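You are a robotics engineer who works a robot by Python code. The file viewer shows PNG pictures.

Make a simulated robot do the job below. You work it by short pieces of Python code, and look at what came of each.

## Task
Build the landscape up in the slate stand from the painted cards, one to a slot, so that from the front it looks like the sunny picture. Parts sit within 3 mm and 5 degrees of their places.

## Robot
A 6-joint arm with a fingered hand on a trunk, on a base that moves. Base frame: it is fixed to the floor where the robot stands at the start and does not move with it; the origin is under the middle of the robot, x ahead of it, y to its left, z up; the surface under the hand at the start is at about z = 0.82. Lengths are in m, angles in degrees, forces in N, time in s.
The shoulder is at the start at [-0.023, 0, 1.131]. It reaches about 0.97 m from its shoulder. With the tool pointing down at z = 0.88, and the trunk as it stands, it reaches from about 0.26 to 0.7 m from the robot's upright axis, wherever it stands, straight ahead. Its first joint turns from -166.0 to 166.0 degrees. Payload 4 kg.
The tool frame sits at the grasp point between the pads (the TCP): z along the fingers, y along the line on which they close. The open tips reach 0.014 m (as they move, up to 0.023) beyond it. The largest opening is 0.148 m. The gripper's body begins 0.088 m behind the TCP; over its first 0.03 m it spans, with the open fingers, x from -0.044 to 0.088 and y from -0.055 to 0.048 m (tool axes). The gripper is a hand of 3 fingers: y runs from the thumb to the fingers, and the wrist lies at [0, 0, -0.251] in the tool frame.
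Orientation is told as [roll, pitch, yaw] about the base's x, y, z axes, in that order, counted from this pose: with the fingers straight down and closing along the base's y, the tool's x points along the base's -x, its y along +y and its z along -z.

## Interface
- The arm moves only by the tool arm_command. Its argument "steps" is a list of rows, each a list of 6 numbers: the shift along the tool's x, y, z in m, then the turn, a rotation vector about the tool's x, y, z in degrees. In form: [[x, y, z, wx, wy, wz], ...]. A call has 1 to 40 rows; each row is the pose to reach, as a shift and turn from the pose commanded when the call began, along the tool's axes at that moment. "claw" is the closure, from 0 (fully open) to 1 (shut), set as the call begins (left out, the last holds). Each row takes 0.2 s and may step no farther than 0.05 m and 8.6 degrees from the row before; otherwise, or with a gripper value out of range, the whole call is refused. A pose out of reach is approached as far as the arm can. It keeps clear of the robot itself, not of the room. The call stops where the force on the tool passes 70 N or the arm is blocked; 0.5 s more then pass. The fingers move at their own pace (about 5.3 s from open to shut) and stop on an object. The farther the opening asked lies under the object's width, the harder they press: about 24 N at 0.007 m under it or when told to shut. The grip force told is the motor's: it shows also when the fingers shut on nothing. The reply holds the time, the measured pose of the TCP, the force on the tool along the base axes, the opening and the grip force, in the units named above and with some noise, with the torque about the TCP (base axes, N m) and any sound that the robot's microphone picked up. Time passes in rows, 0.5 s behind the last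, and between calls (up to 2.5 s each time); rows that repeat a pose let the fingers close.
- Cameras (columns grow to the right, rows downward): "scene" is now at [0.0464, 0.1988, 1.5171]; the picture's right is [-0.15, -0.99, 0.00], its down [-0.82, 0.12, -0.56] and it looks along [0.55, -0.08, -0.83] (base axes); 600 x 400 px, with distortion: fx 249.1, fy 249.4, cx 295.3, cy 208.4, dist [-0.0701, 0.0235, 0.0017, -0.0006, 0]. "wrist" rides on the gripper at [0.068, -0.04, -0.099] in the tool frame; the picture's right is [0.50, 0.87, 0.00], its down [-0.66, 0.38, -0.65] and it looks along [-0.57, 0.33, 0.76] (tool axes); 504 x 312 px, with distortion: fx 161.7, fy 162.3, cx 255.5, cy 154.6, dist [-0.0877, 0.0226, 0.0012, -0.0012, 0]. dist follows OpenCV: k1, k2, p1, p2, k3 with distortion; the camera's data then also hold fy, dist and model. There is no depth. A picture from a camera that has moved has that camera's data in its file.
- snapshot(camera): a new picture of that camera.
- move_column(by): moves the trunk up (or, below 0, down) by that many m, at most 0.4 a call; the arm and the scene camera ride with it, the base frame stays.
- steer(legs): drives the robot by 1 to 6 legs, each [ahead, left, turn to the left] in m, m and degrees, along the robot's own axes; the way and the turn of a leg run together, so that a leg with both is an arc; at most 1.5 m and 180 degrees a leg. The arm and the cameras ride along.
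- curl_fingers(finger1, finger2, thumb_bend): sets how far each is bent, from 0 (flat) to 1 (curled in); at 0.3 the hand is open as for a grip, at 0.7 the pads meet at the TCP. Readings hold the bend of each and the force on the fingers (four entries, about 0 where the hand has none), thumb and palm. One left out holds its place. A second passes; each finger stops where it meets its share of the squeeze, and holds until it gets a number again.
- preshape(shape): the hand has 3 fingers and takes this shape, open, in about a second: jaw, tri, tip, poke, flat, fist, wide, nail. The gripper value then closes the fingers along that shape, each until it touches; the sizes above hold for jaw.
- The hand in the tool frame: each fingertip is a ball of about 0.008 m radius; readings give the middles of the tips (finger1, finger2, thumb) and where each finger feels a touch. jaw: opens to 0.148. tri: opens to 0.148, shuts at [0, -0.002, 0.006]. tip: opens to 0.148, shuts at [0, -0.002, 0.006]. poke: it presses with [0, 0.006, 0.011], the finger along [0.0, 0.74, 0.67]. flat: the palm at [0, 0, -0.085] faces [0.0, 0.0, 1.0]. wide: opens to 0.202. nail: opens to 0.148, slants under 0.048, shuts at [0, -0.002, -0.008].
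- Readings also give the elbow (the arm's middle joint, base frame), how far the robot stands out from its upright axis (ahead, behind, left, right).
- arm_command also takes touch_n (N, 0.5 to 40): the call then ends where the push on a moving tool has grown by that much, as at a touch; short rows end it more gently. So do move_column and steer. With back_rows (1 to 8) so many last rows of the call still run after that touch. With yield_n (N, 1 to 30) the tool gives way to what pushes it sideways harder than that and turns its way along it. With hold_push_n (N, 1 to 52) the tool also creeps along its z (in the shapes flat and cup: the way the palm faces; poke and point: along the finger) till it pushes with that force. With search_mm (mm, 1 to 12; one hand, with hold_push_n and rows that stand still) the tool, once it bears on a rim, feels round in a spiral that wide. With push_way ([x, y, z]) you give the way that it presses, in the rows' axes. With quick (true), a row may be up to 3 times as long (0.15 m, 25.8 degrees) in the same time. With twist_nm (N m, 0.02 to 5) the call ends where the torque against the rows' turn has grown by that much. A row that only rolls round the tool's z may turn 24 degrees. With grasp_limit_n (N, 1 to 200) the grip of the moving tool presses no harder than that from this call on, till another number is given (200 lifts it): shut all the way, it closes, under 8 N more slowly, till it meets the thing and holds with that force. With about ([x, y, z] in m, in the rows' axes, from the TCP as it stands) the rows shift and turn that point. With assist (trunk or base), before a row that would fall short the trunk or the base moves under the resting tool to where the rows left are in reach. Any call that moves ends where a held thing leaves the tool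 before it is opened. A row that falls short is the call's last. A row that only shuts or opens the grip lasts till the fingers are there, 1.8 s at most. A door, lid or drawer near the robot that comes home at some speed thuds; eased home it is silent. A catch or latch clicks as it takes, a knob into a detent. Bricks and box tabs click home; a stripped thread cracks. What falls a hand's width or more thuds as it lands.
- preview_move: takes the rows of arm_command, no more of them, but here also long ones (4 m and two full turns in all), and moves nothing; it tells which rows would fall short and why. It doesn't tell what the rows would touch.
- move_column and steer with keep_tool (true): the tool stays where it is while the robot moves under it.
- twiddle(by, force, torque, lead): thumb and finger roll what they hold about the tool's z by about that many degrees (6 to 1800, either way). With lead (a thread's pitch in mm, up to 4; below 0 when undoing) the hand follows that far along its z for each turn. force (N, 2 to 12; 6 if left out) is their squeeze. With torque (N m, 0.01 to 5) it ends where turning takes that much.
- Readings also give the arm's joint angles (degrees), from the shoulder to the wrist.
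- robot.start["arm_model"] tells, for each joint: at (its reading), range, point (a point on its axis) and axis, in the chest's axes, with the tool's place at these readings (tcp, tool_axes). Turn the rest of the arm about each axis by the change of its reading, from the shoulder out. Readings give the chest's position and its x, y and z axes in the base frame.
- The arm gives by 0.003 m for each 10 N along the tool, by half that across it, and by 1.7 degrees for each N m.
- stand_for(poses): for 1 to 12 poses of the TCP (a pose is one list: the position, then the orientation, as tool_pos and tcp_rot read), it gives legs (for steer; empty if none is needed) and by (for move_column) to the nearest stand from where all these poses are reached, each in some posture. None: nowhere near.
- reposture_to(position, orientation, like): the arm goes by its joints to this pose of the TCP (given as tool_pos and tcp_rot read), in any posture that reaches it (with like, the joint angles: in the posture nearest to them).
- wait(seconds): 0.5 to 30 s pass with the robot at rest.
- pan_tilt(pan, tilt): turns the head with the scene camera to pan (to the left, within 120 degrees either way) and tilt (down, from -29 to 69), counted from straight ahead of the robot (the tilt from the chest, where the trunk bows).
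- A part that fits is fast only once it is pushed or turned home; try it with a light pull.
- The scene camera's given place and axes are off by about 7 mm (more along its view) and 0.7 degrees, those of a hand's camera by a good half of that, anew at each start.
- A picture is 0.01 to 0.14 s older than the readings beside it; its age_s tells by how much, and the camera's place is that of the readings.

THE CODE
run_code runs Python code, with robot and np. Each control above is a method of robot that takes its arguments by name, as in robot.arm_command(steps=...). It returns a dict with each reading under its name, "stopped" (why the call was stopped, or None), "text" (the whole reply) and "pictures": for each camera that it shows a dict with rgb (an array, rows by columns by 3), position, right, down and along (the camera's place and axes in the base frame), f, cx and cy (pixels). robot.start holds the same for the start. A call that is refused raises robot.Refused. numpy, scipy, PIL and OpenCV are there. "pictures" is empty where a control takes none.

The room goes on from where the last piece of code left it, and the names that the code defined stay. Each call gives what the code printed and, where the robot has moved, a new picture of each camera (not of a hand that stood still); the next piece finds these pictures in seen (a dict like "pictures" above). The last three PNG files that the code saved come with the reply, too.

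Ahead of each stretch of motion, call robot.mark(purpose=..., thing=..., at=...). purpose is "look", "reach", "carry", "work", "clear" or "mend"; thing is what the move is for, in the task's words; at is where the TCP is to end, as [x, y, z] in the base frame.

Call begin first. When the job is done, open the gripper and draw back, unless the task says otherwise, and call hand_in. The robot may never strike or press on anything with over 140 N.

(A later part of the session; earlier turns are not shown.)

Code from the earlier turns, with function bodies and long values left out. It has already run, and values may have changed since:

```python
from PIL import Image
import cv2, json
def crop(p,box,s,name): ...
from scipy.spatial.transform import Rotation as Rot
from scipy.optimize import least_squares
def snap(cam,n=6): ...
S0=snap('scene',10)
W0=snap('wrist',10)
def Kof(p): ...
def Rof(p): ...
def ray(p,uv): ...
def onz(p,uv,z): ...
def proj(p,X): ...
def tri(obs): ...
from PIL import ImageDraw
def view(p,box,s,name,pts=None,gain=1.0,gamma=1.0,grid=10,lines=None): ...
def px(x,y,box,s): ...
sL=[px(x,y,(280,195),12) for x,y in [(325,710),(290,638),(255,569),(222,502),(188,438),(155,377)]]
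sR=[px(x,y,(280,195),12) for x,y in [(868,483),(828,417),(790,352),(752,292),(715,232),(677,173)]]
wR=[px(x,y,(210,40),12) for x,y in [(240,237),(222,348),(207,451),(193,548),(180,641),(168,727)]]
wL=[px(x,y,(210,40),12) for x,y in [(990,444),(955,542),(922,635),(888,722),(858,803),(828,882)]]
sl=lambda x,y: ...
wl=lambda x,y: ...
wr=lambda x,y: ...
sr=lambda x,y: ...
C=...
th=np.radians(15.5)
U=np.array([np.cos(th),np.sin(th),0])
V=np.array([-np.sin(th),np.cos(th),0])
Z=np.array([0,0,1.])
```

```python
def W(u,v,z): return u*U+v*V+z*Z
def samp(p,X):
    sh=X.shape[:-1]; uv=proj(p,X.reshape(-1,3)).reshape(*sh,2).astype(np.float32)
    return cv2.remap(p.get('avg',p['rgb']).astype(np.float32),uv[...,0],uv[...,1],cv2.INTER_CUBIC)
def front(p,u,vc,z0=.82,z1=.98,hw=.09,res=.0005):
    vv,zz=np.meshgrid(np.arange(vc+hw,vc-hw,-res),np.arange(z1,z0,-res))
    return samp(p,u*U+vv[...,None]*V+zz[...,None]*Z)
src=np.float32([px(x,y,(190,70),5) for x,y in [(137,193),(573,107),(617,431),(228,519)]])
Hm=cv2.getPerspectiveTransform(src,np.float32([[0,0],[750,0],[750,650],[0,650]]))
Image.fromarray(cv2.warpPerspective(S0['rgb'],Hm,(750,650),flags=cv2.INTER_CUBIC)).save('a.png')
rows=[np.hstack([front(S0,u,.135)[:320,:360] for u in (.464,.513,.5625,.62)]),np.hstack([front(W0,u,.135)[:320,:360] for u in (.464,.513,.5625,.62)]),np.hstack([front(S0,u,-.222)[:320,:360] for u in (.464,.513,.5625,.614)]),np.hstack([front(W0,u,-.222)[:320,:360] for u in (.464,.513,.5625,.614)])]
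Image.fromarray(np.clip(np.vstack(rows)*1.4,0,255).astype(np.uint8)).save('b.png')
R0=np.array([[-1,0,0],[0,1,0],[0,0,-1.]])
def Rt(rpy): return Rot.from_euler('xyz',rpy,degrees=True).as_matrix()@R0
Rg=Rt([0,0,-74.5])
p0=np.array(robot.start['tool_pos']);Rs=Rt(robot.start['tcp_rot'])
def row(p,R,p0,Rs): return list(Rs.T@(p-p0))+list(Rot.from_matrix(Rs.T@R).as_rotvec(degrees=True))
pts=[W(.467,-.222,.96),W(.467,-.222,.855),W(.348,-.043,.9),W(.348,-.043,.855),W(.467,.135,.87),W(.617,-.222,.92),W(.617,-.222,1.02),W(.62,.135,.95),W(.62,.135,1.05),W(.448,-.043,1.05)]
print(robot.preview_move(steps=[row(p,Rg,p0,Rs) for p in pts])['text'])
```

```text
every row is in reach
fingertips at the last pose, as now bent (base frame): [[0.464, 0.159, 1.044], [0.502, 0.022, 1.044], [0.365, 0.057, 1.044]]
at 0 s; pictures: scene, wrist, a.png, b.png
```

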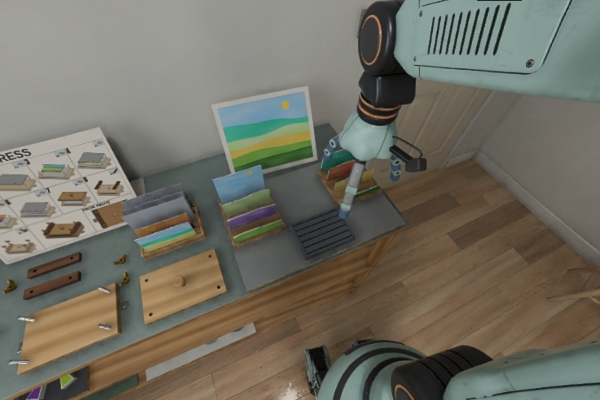

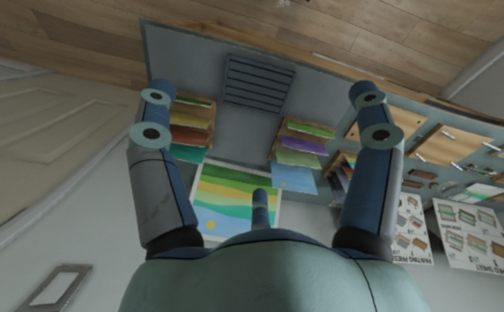

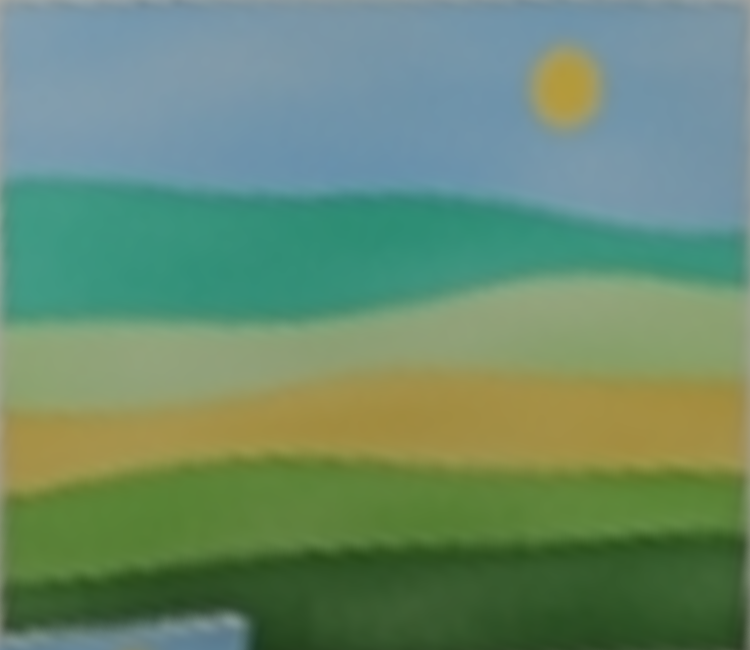

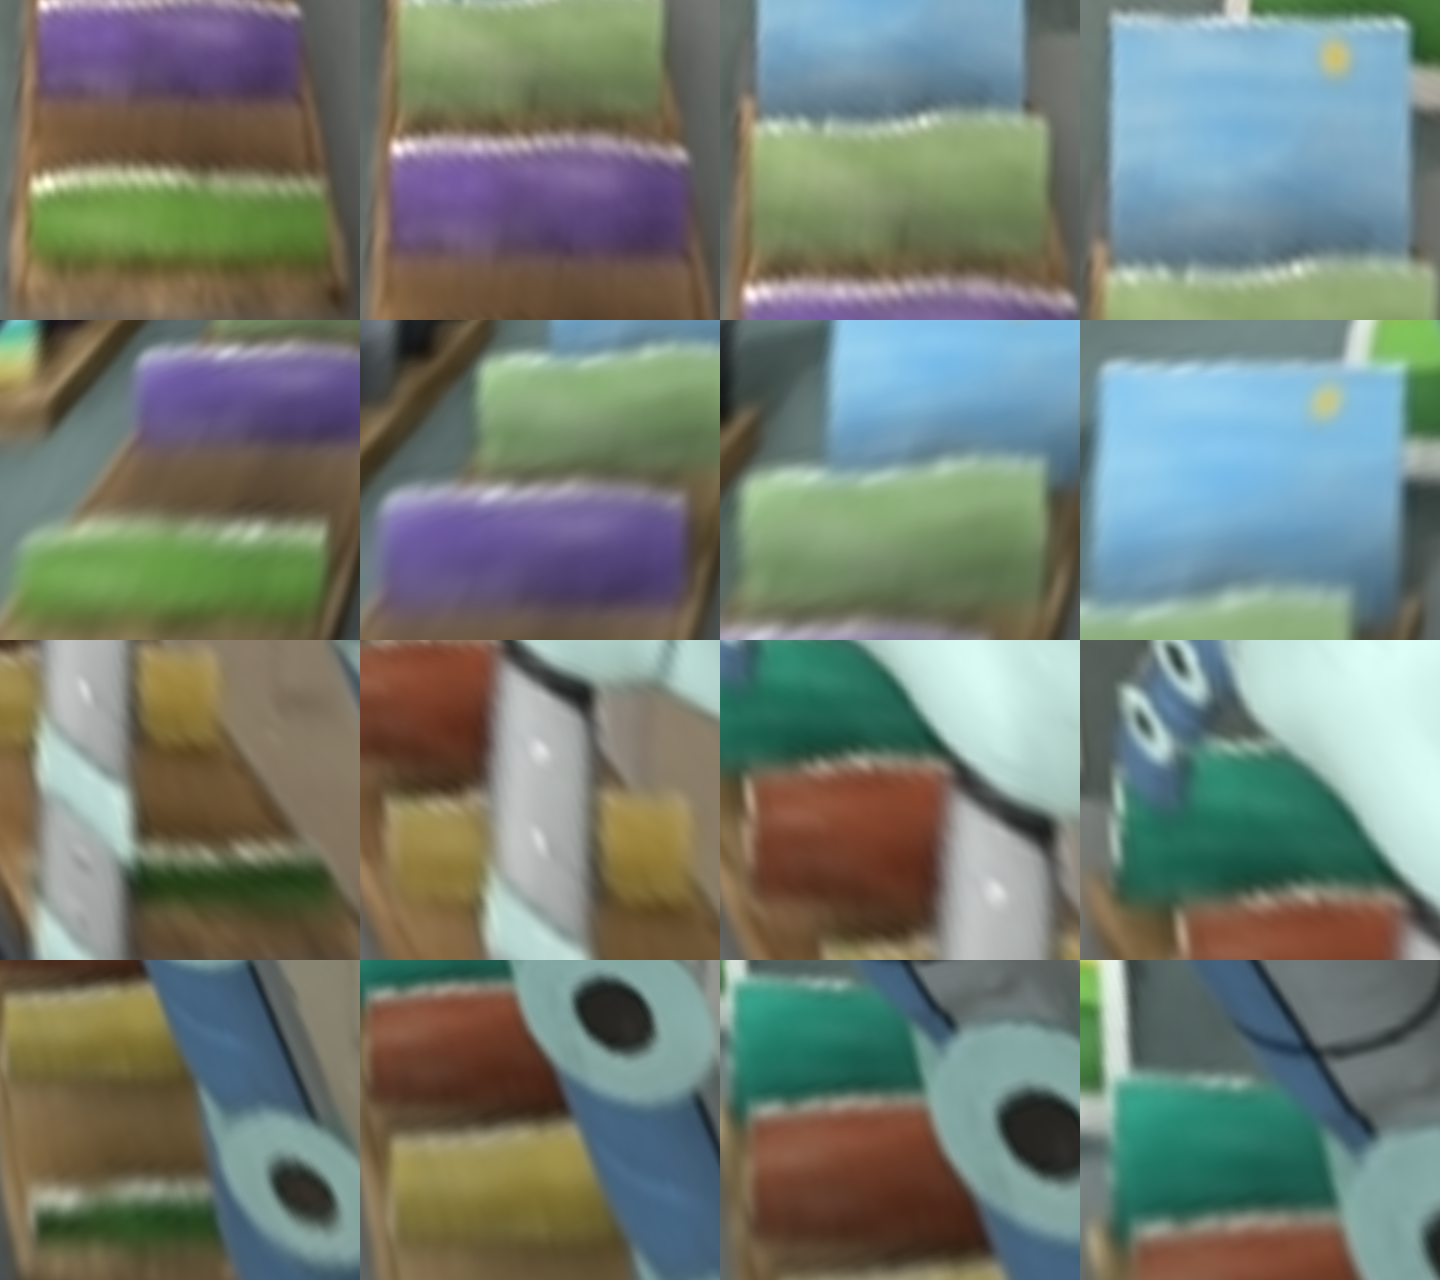

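```python
cmd={'p':np.array(robot.start['tool_pos']),'R':Rt(robot.start['tcp_rot'])}
LOG=[]
def uvz(p): p=np.array(p); return np.array([p@U,p@V,p[2]])
def rep(r):
    LOG.append(r)
    print('t',r['time'],'stop',r['stopped'],'uvz',uvz(r['tool_pos']),'rot',r['tcp_rot'],'F',uvz(r['force']).round(1),'M',uvz(r['moment']).round(2),'w',r['grip_width'],'gf',r['grasp_force'],'ff',r['finger forces'],'\n tips',r['fingertips'],'cmd',uvz(cmd['p']))
    ex={k:v for k,v in r.items() if k not in robot.start}
    if ex: print(ex)
def path(pts,n,rad=.03):
    pts=[np.array(p,float) for p in pts]; out=[pts[0]]
    for i in range(1,len(pts)-1):
        a,b,c=pts[i-1:i+2]; r=rad[i-1] if isinstance(rad,(list,tuple)) else rad
        la,lc=np.linalg.norm(a-b),np.linalg.norm(c-b)
        A=b+(a-b)/la*min(r,la*.5); Cc=b+(c-b)/lc*min(r,lc*.5)
        out+=[(1-t)**2*A+2*t*(1-t)*b+t*t*Cc for t in np.linspace(0,1,12)]
    out=np.array(out+[pts[-1]]); s=np.r_[0,np.cumsum(np.linalg.norm(np.diff(out,axis=0),axis=1)+1e-9)]
    t=np.arange(1,n+1)/n; e=(1-np.cos(np.pi*t))/2
    return np.array([np.interp(e*s[-1],s,out[:,k]) for k in range(3)]).T,e
def go(pts,n,R=None,rad=.03,hold=0,**kw):
    p0,R0_=cmd['p'],cmd['R']; R=R0_ if R is None else R
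    ps,e=path([p0]+list(pts),n,rad); rv=Rot.from_matrix(R0_.T@R).as_rotvec(degrees=True)
    steps=[[float(x) for x in list(R0_.T@(p-p0))+list(rv*k)] for p,k in zip(ps,e)]
    steps+=[steps[-1]]*hold
    r=robot.arm_command(steps=steps,**kw)
    if r['stopped']: cmd['p']=np.array(r['tool_pos']); cmd['R']=R
    else: cmd['p']=ps[-1]; cmd['R']=R
    rep(r); return r
tg=W(.467,-.222,.935)
robot.mark(purpose='reach',thing='dark green card',at=[float(x) for x in W(.467,-.222,.86)])
r=go([tg],18,R=Rg,claw=.74)
r1=r; S1=snap('scene',4); W1=snap('wrist',4)
print(W1['sd'],W1['position'],r['pictures'].keys(),r['text'])
view(W1,(0,0,504,312),3,'a.png',gain=1.3,grid=50)
view(S1,(270,110,420,270),7,'b.png',gain=1.3)
```

```text
t 4.0 stop None uvz [ 0.468  -0.2216  0.9361] rot [0.0, -0.1, -74.4] F [-0.   0.6  0.4] M [0.   0.   0.03] w 0.0384 gf 0.0 ff [0.0, 0.0, 0.1, 0.0, 0.0, 0.0] 
 tips [[0.0233, 0.0131, 0.0054], [-0.0228, 0.0128, 0.0064], [0.0006, -0.0271, 0.0058]] cmd [ 0.467 -0.222  0.935]
{"joints allow a turn about the tool's z of": [200.0, -140.0]}
[0. 0. 0. 0. 0. 0. 0. 0. 0. 0. 0. 0.] [ 0.454  -0.0323  1.035 ] dict_keys([]) time: 4.0
tool_pos: [0.5102, -0.0885, 0.9361]
tcp_rot: [0.0, -0.1, -74.4]
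force: [-0.2, 0.6, 0.4]
moment: [0.0, 0.0, 0.03]
grip_width: 0.0384
grasp_force: 0.0
shape: jaw
bend: [0.6, 0.6, 0.6]
finger forces: [0.0, 0.0, 0.1, 0.0, 0.0, 0.0]
fingertips: [[0.0233, 0.0131, 0.0054], [-0.0228, 0.0128, 0.0064], [0.0006, -0.0271, 0.0058]]
joint angles: [9.5, 31.8, 0.0, 95.1, 1.6, 46.0, -26.2]
elbow: [0.2377, -0.0395, 1.3969]
joints allow a turn about the tool's z of: [200.0, -140.0]
trunk travel left (down, up): [-0.28, 0.037]
robot x, y, heading: [0.0002, 0.0018, -0.4]
stands out: [0.564, 0.274, 0.344, 0.26]
chest position: [-0.0523, -0.0011, 1.1358]
chest axes: [[0.992, 0.0, -0.1262], [0.0, 1.0, 0.0], [0.1262, 0.0, 0.992]]
head pan, tilt: [-8.5, 56.3]
at 4 s; pictures: scene, wrist, a.png, b.png
```

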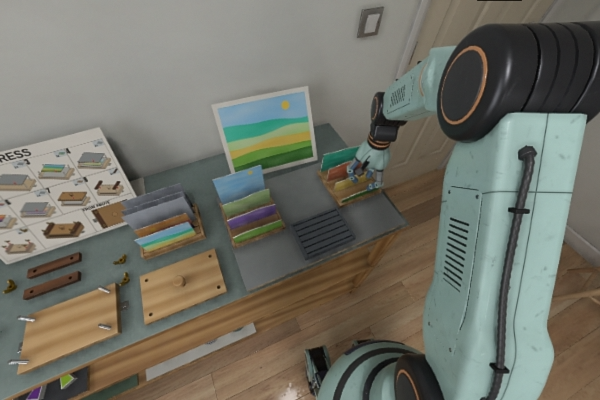

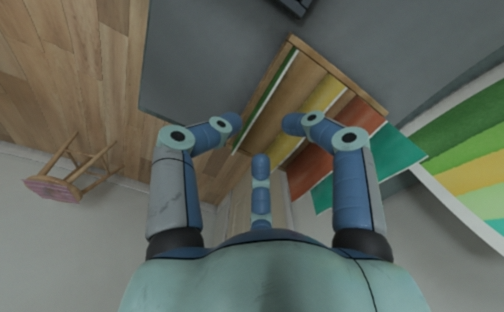

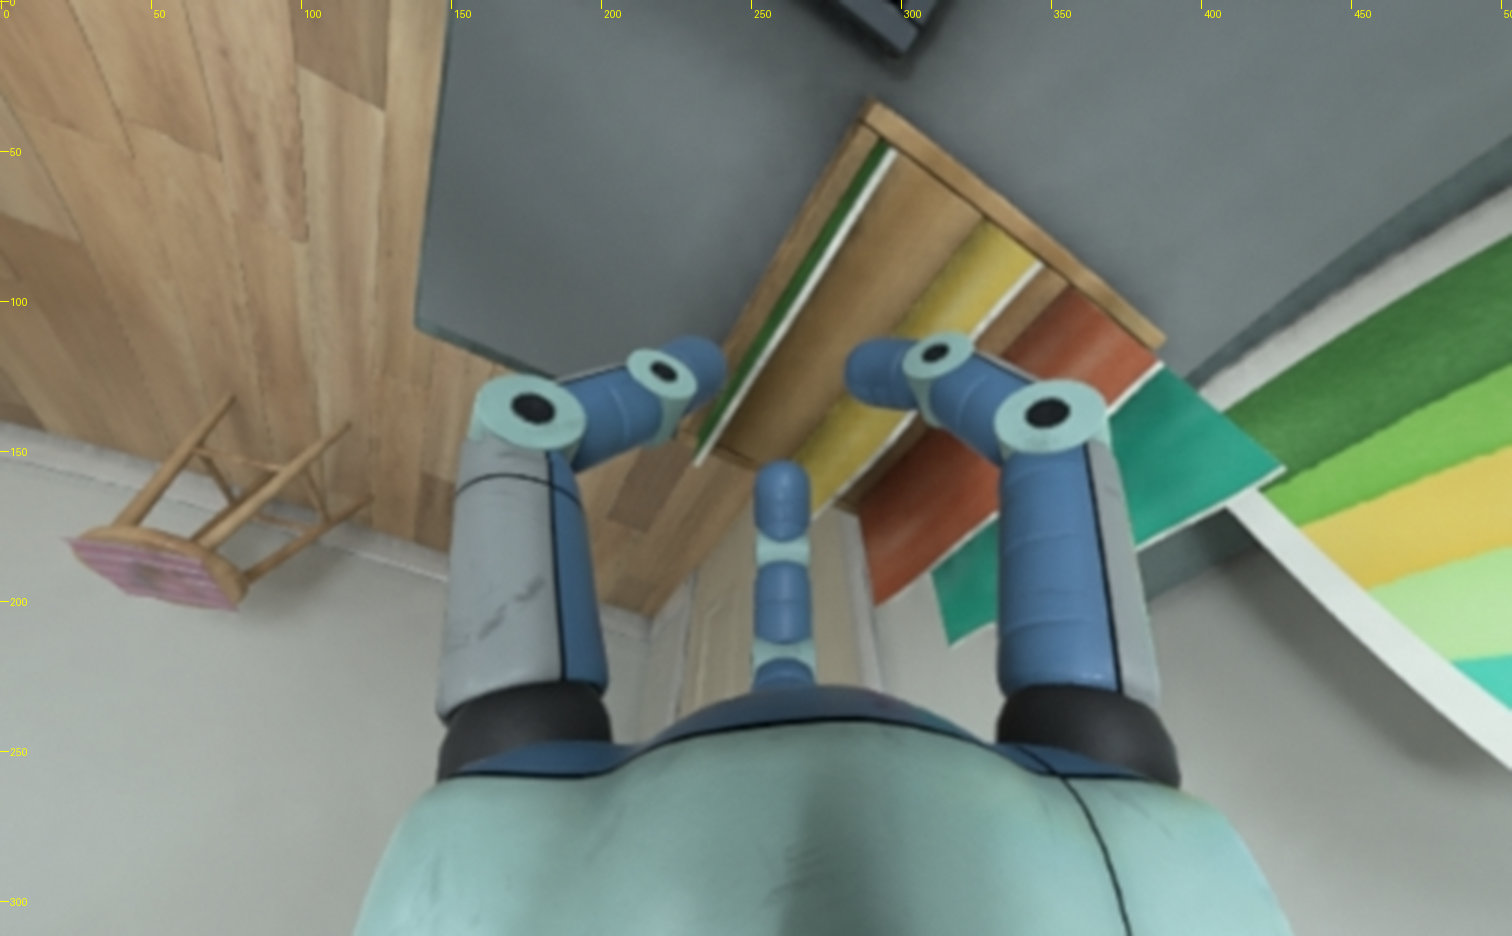

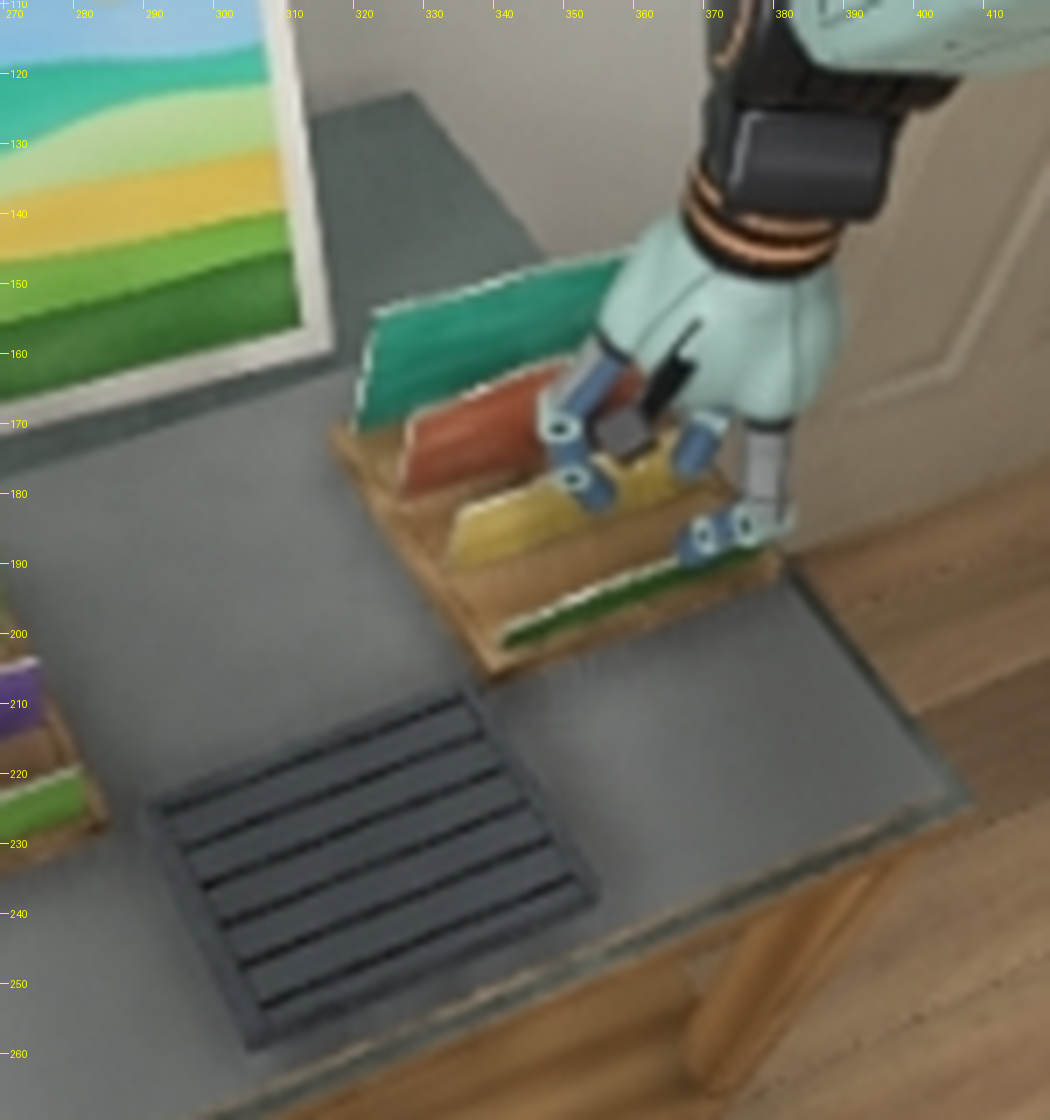

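```python
view(W1,(270,0,360,100),11,'a.png',gain=1.5)
view(W1,(205,100,315,185),11,'b.png',gain=1.5)
view(W1,(340,90,440,180),11,'c.png',gain=1.5)
```

```text
at 4 s; pictures: a.png, b.png, c.png
```

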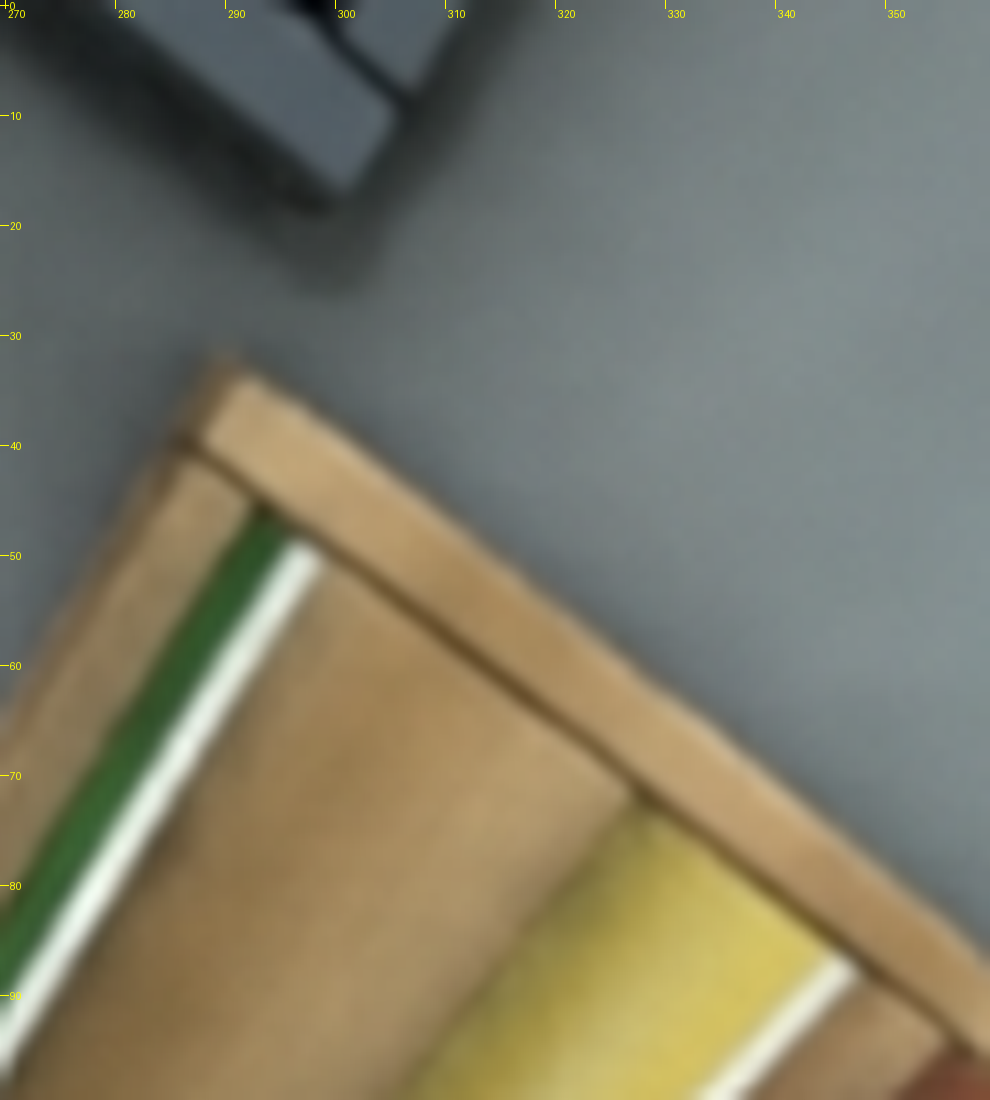

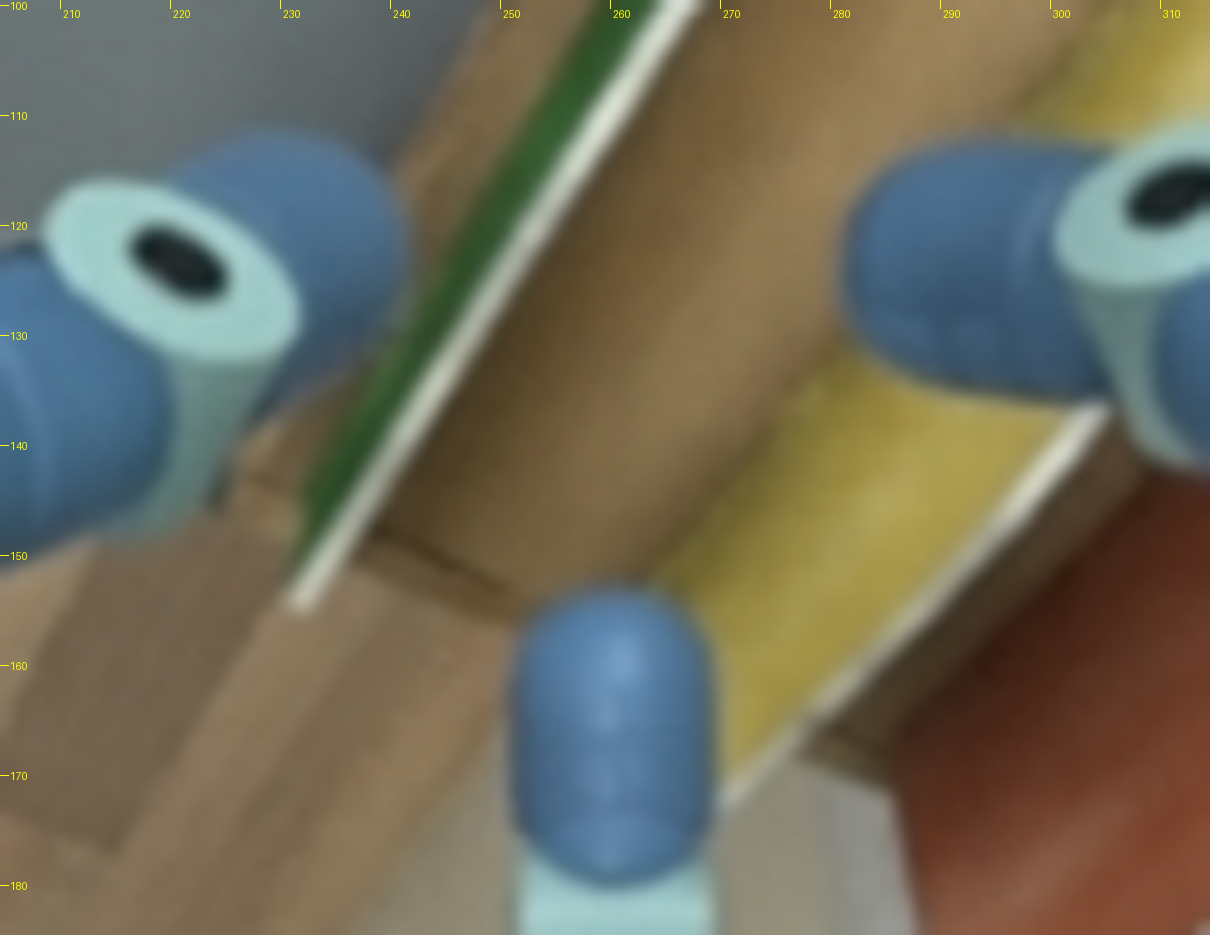

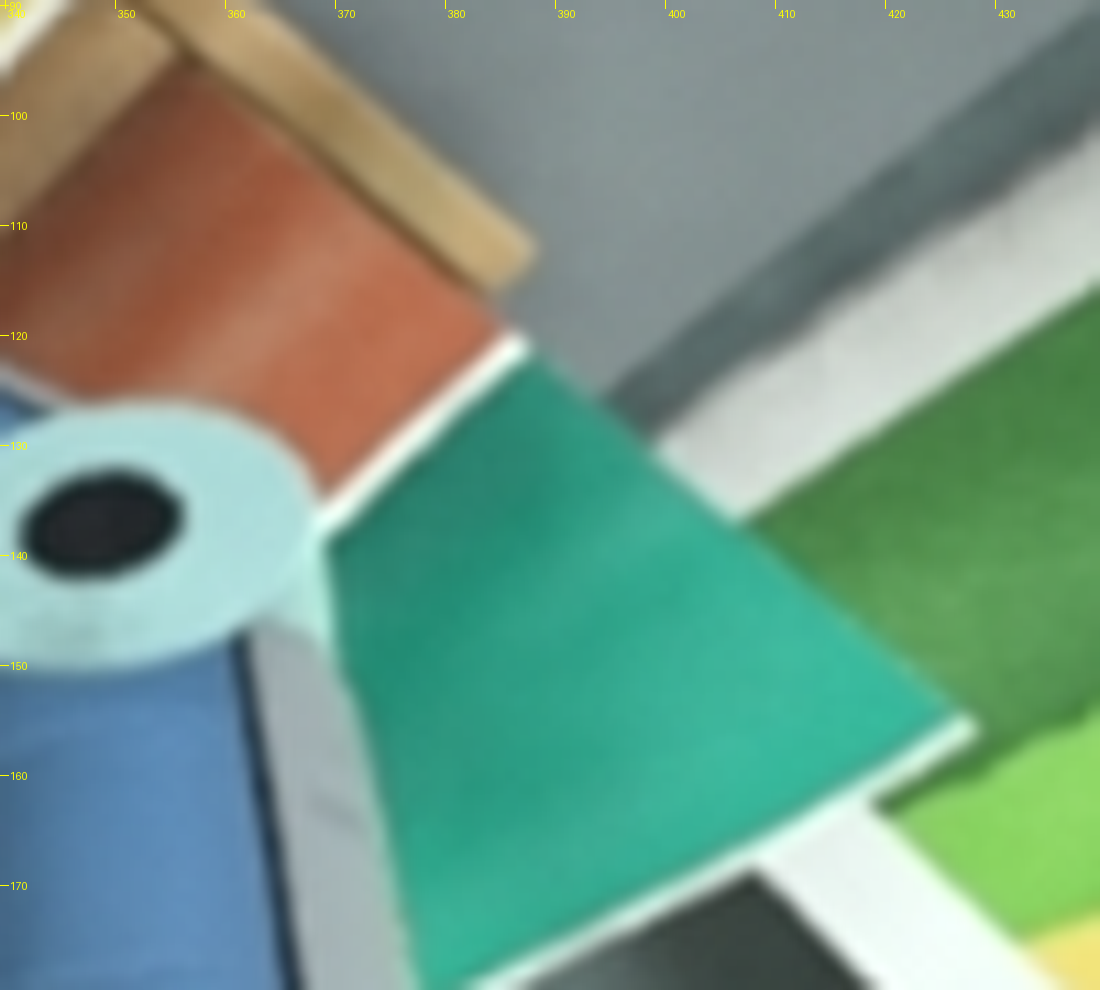

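```python
def tiles(items,name,hw=14,s=10,cols=5,gain=1.5,pts=None):
    n=len(items); sz=2*hw*s; im=Image.new('RGB',(cols*sz,-(-n//cols)*sz))
    for i,(lab,p,c) in enumerate(items):
        u,v=int(round(c[0])),int(round(c[1]))
        view(p,(u-hw,v-hw,u+hw,v+hw),s,'/tmp/t.bmp',gain=gain,grid=5,pts=[c])
        t=Image.open('/tmp/t.bmp'); d=ImageDraw.Draw(t); d.text((60,sz-14),f'{lab} {c[0]:.1f},{c[1]:.1f}',fill='red'); d.rectangle([0,0,sz-1,sz-1],outline='black')
        im.paste(t,((i%cols)*sz,(i//cols)*sz))
    im.save(name)
s1=lambda x,y:px(x,y,(270,110),7); w3=lambda x,y:px(x,y,(0,0),3)
it=[('tealL S',S1,s1(372,314)),('redL S',S1,s1(411,419)),('yelL S',S1,s1(459,511)),('dgL S',S1,s1(503,632)),('dgR S0',S0,sr(838,598)),
('picBR S',S1,s1(302,324)),('picBR W0',W0,w3(612,487)),('picBR W1',W1,px(742,524,(340,90),11)),('frBR S',S1,s1(333,347)),('frBR W1',W1,px(655,440,(340,90),11)),
('tabC S',S1,s1(975,800)),('tabC W0',W0,w3(416,54)),('tabC W1',W1,w3(414,327)),('matC S',S1,s1(948,793)),('matC W0',W0,w3(433,72)),
('matC W1',W1,w3(421,323)),('redR W1',W1,w3(875,604)),('tealR W1',W1,w3(951,646)),('tealL W0',W0,wr(518,922)),('dgL W0',W0,wr(617,297))]
tiles(it,'a.png')
def toolpt(r,x): return np.array(r['tool_pos'])+Rt(r['tcp_rot'])@np.array(x)
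def tipsym(r):
    t=np.array(r['fingertips']); rr=(r['grip_width']+.016)/2
    return np.array([[rr*.866,rr*.5,.006],[-rr*.866,rr*.5,.006],[0,-rr,.006]])
it2=[]
for lab,p,r in (('W0',W0,robot.start),('W1',W1,r1),('S0',S0,robot.start),('S1',S1,r1)):
    for k in range(3): it2.append((lab+str(k),p,proj(p,toolpt(r,tipsym(r)[k]))[0]))
tiles(it2,'b.png',hw=18,s=10,cols=3)
for p,r in ((W0,robot.start),(W1,r1)):
    print(Rt(r['tcp_rot']).T@(p['position']-r['tool_pos'])); print(Rt(r['tcp_rot']).T@Rof(p))
```

```text
[ 0.0677 -0.0396 -0.0997]
[[ 0.5013 -0.6531 -0.5676]
 [ 0.8653  0.3794  0.3276]
 [ 0.0014 -0.6554  0.7553]]
[ 0.0691 -0.039  -0.099 ]
[[ 0.5003 -0.6558 -0.5653]
 [ 0.8658  0.3778  0.328 ]
 [-0.0015 -0.6535  0.7569]]
at 4 s; pictures: a.png, b.png
```

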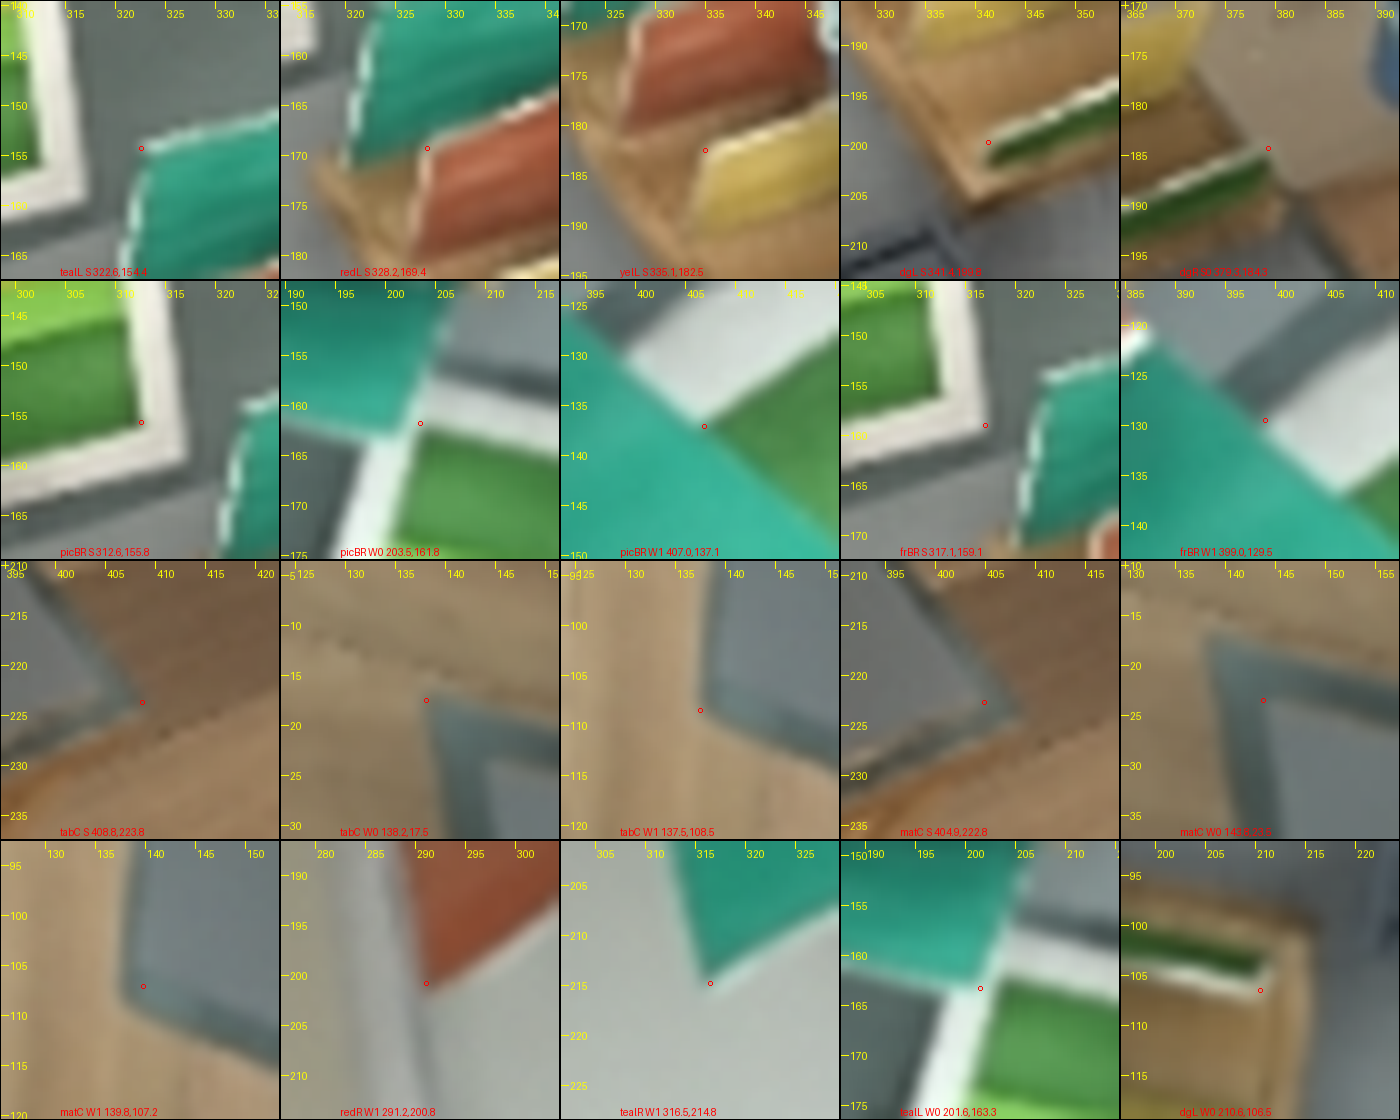

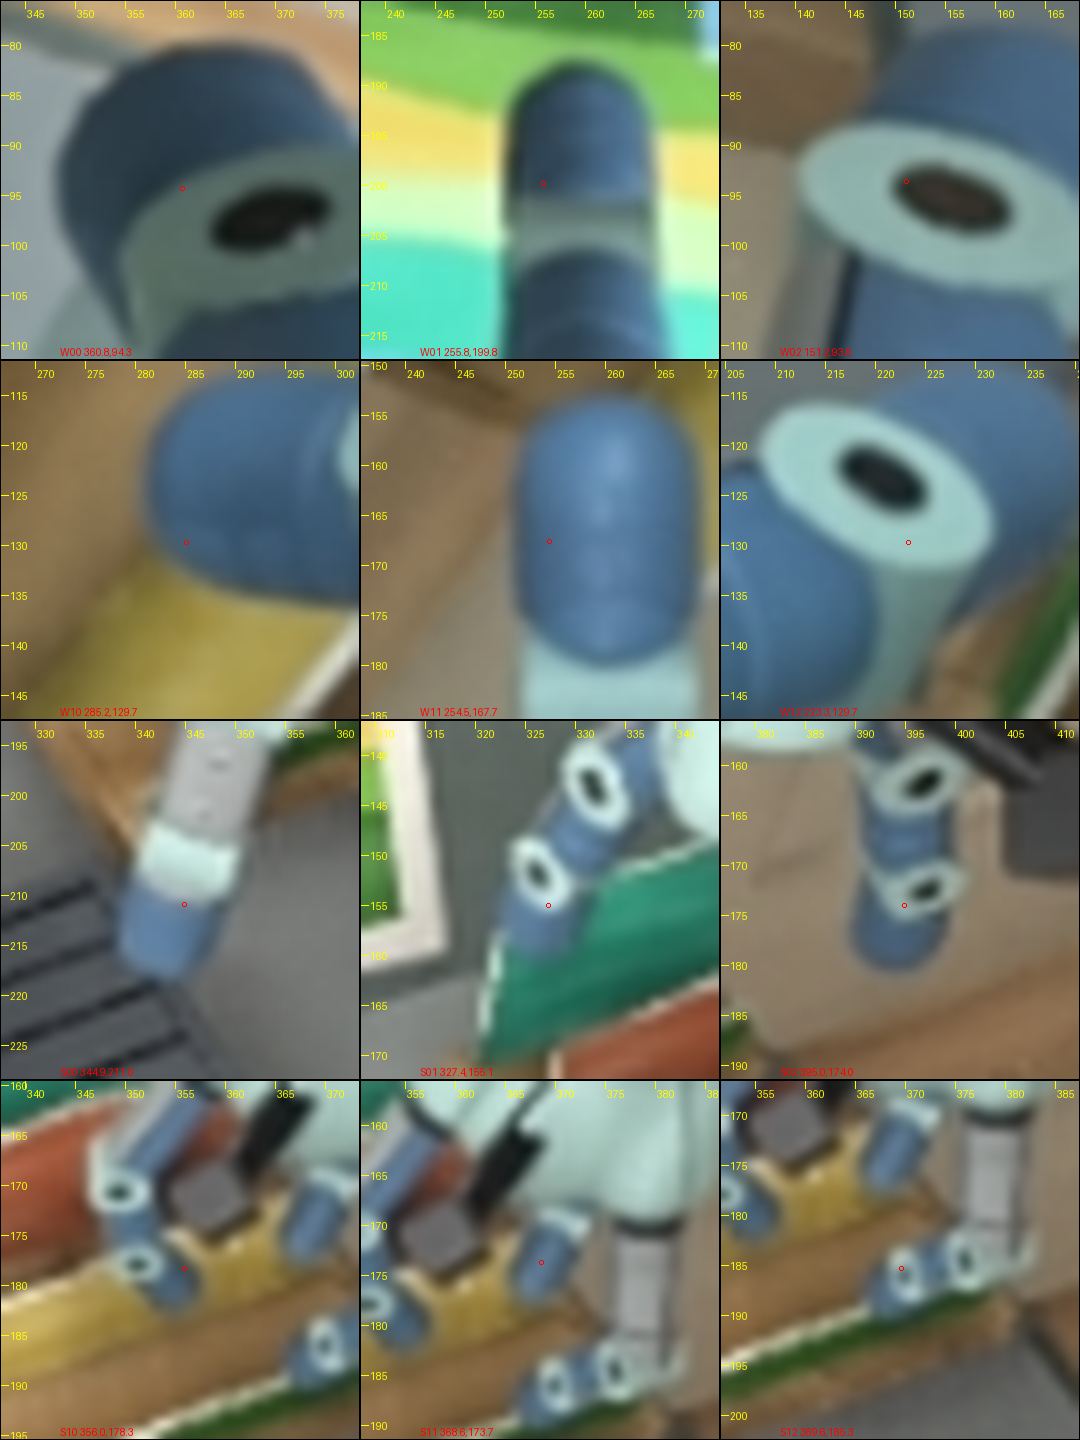

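```python
from scipy.ndimage import map_coordinates, gaussian_filter1d
c30,s30=np.cos(np.pi/6),.5
tc=np.array([.0684,-.0395,-.0993]); pit=np.arcsin(.6543)
Rc=np.array([[s30,c30,0],[-c30*np.cos(pit),s30*np.cos(pit),-np.sin(pit)],[-c30*np.sin(pit),s30*np.sin(pit),np.cos(pit)]]).T
def toolpose(p):
    R=Rof(p)@Rc.T; return p['position']-R@tc,R
def rpy(R): return Rot.from_matrix(R@R0.T).as_euler('xyz',degrees=True)
for p in (W0,W1):
    t,R=toolpose(p);print(t,uvz(t),rpy(R))
def prof(p,a,b,n=41):
    t=np.linspace(0,1,n)[:,None]; q=np.array(a)*(1-t)+np.array(b)*t
    im=p.get('avg',p['rgb']).astype(float)
    return q,np.stack([map_coordinates(im[...,c],[q[:,1],q[:,0]],order=3,mode='nearest') for c in range(3)],1)
def edge(p,a,b):
    q,v=prof(p,a,b,61); g=np.linalg.norm(np.gradient(v,axis=0),axis=1); g=gaussian_filter1d(g,3); i=np.argmax(g[3:-3])+3
    return q[i]
def ballpts(p,c,r,a0,a1,n=7):
    return np.array([edge(p,np.array(c)+(r-3)*d,np.array(c)+(r+3)*d) for d in [np.array([np.cos(a),np.sin(a)]) for a in np.radians(np.linspace(a0,a1,n))]])
BALL=[(W1,tipsym(r1)[0],ballpts(W1,(292,123.5),11.2,110,260)),(W1,tipsym(r1)[1],ballpts(W1,(260.3,162),9.3,195,345)),(W1,tipsym(r1)[2],ballpts(W1,(230.4,122.8),11.4,-110,25)),
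(W0,tipsym(robot.start)[1],ballpts(W0,(259.3,194.8),7.4,195,345)),(W0,tipsym(robot.start)[0],ballpts(W0,(363,94),14.3,180,290)),(W0,tipsym(robot.start)[2],ballpts(W0,(161,92),14.3,-110,0))]
view(W1,(205,100,315,185),8,'a.png',gain=1.5,pts=np.vstack([b[2] for b in BALL[:3]]))
view(W0,(130,70,400,210),5,'b.png',gain=1.5,pts=np.vstack([b[2] for b in BALL[3:]]))
def camray(p,uv): return ray(p,uv)@Rof(p)
def ballres(x):
    Rm=Rc@Rot.from_rotvec(x[3:6],degrees=True).as_matrix(); t=tc+x[:3]*1e-3; out=[]
    for p,c,uv in BALL:
        d=camray(p,uv)@Rm.T; w=c-t; out+=list((np.linalg.norm(np.cross(d,w),axis=1)-x[6]*1e-3)*1e3)
    return np.array(out)
s=least_squares(lambda x:np.r_[ballres(x)/.3,x[:3]/3,x[3:6]/.35,(x[6]-8)/1],np.r_[np.zeros(6),8.])
print(s.x,np.sqrt(np.diag(np.linalg.inv(s.jac.T@s.jac))));print(ballres(s.x).reshape(6,-1).round(2))
```

```text
[0.3444 0.0344 1.1528] [ 0.341  -0.0589  1.1528] [-0.0284 -0.0103  0.085 ]
[ 0.5105 -0.0875  0.9357] [ 0.4686 -0.2208  0.9357] [  0.0462  -0.0066 -74.3784]
[-2.2817 -3.8952 -7.137  -0.1223 -0.0979 -0.3303  8.5313] [0.362  0.5334 0.3264 0.1191 0.2174 0.1104 0.0772]
[[-0.01 -0.34 -0.38 -0.47  0.07  0.26  0.38]
 [ 0.37  0.17 -0.55 -0.88 -0.41 -0.09  0.13]
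 [ 1.34  0.86  0.38  0.08  0.1  -0.75  0.56]
 [ 0.13  0.07 -0.05  0.16  0.03  0.23  0.13]
 [ 0.26  0.02  0.01 -0.13 -0.24 -0.36 -0.21]
 [-0.2  -0.45 -0.28 -0.22 -0.19  0.19  0.33]]
at 4 s; pictures: a.png, b.png
```

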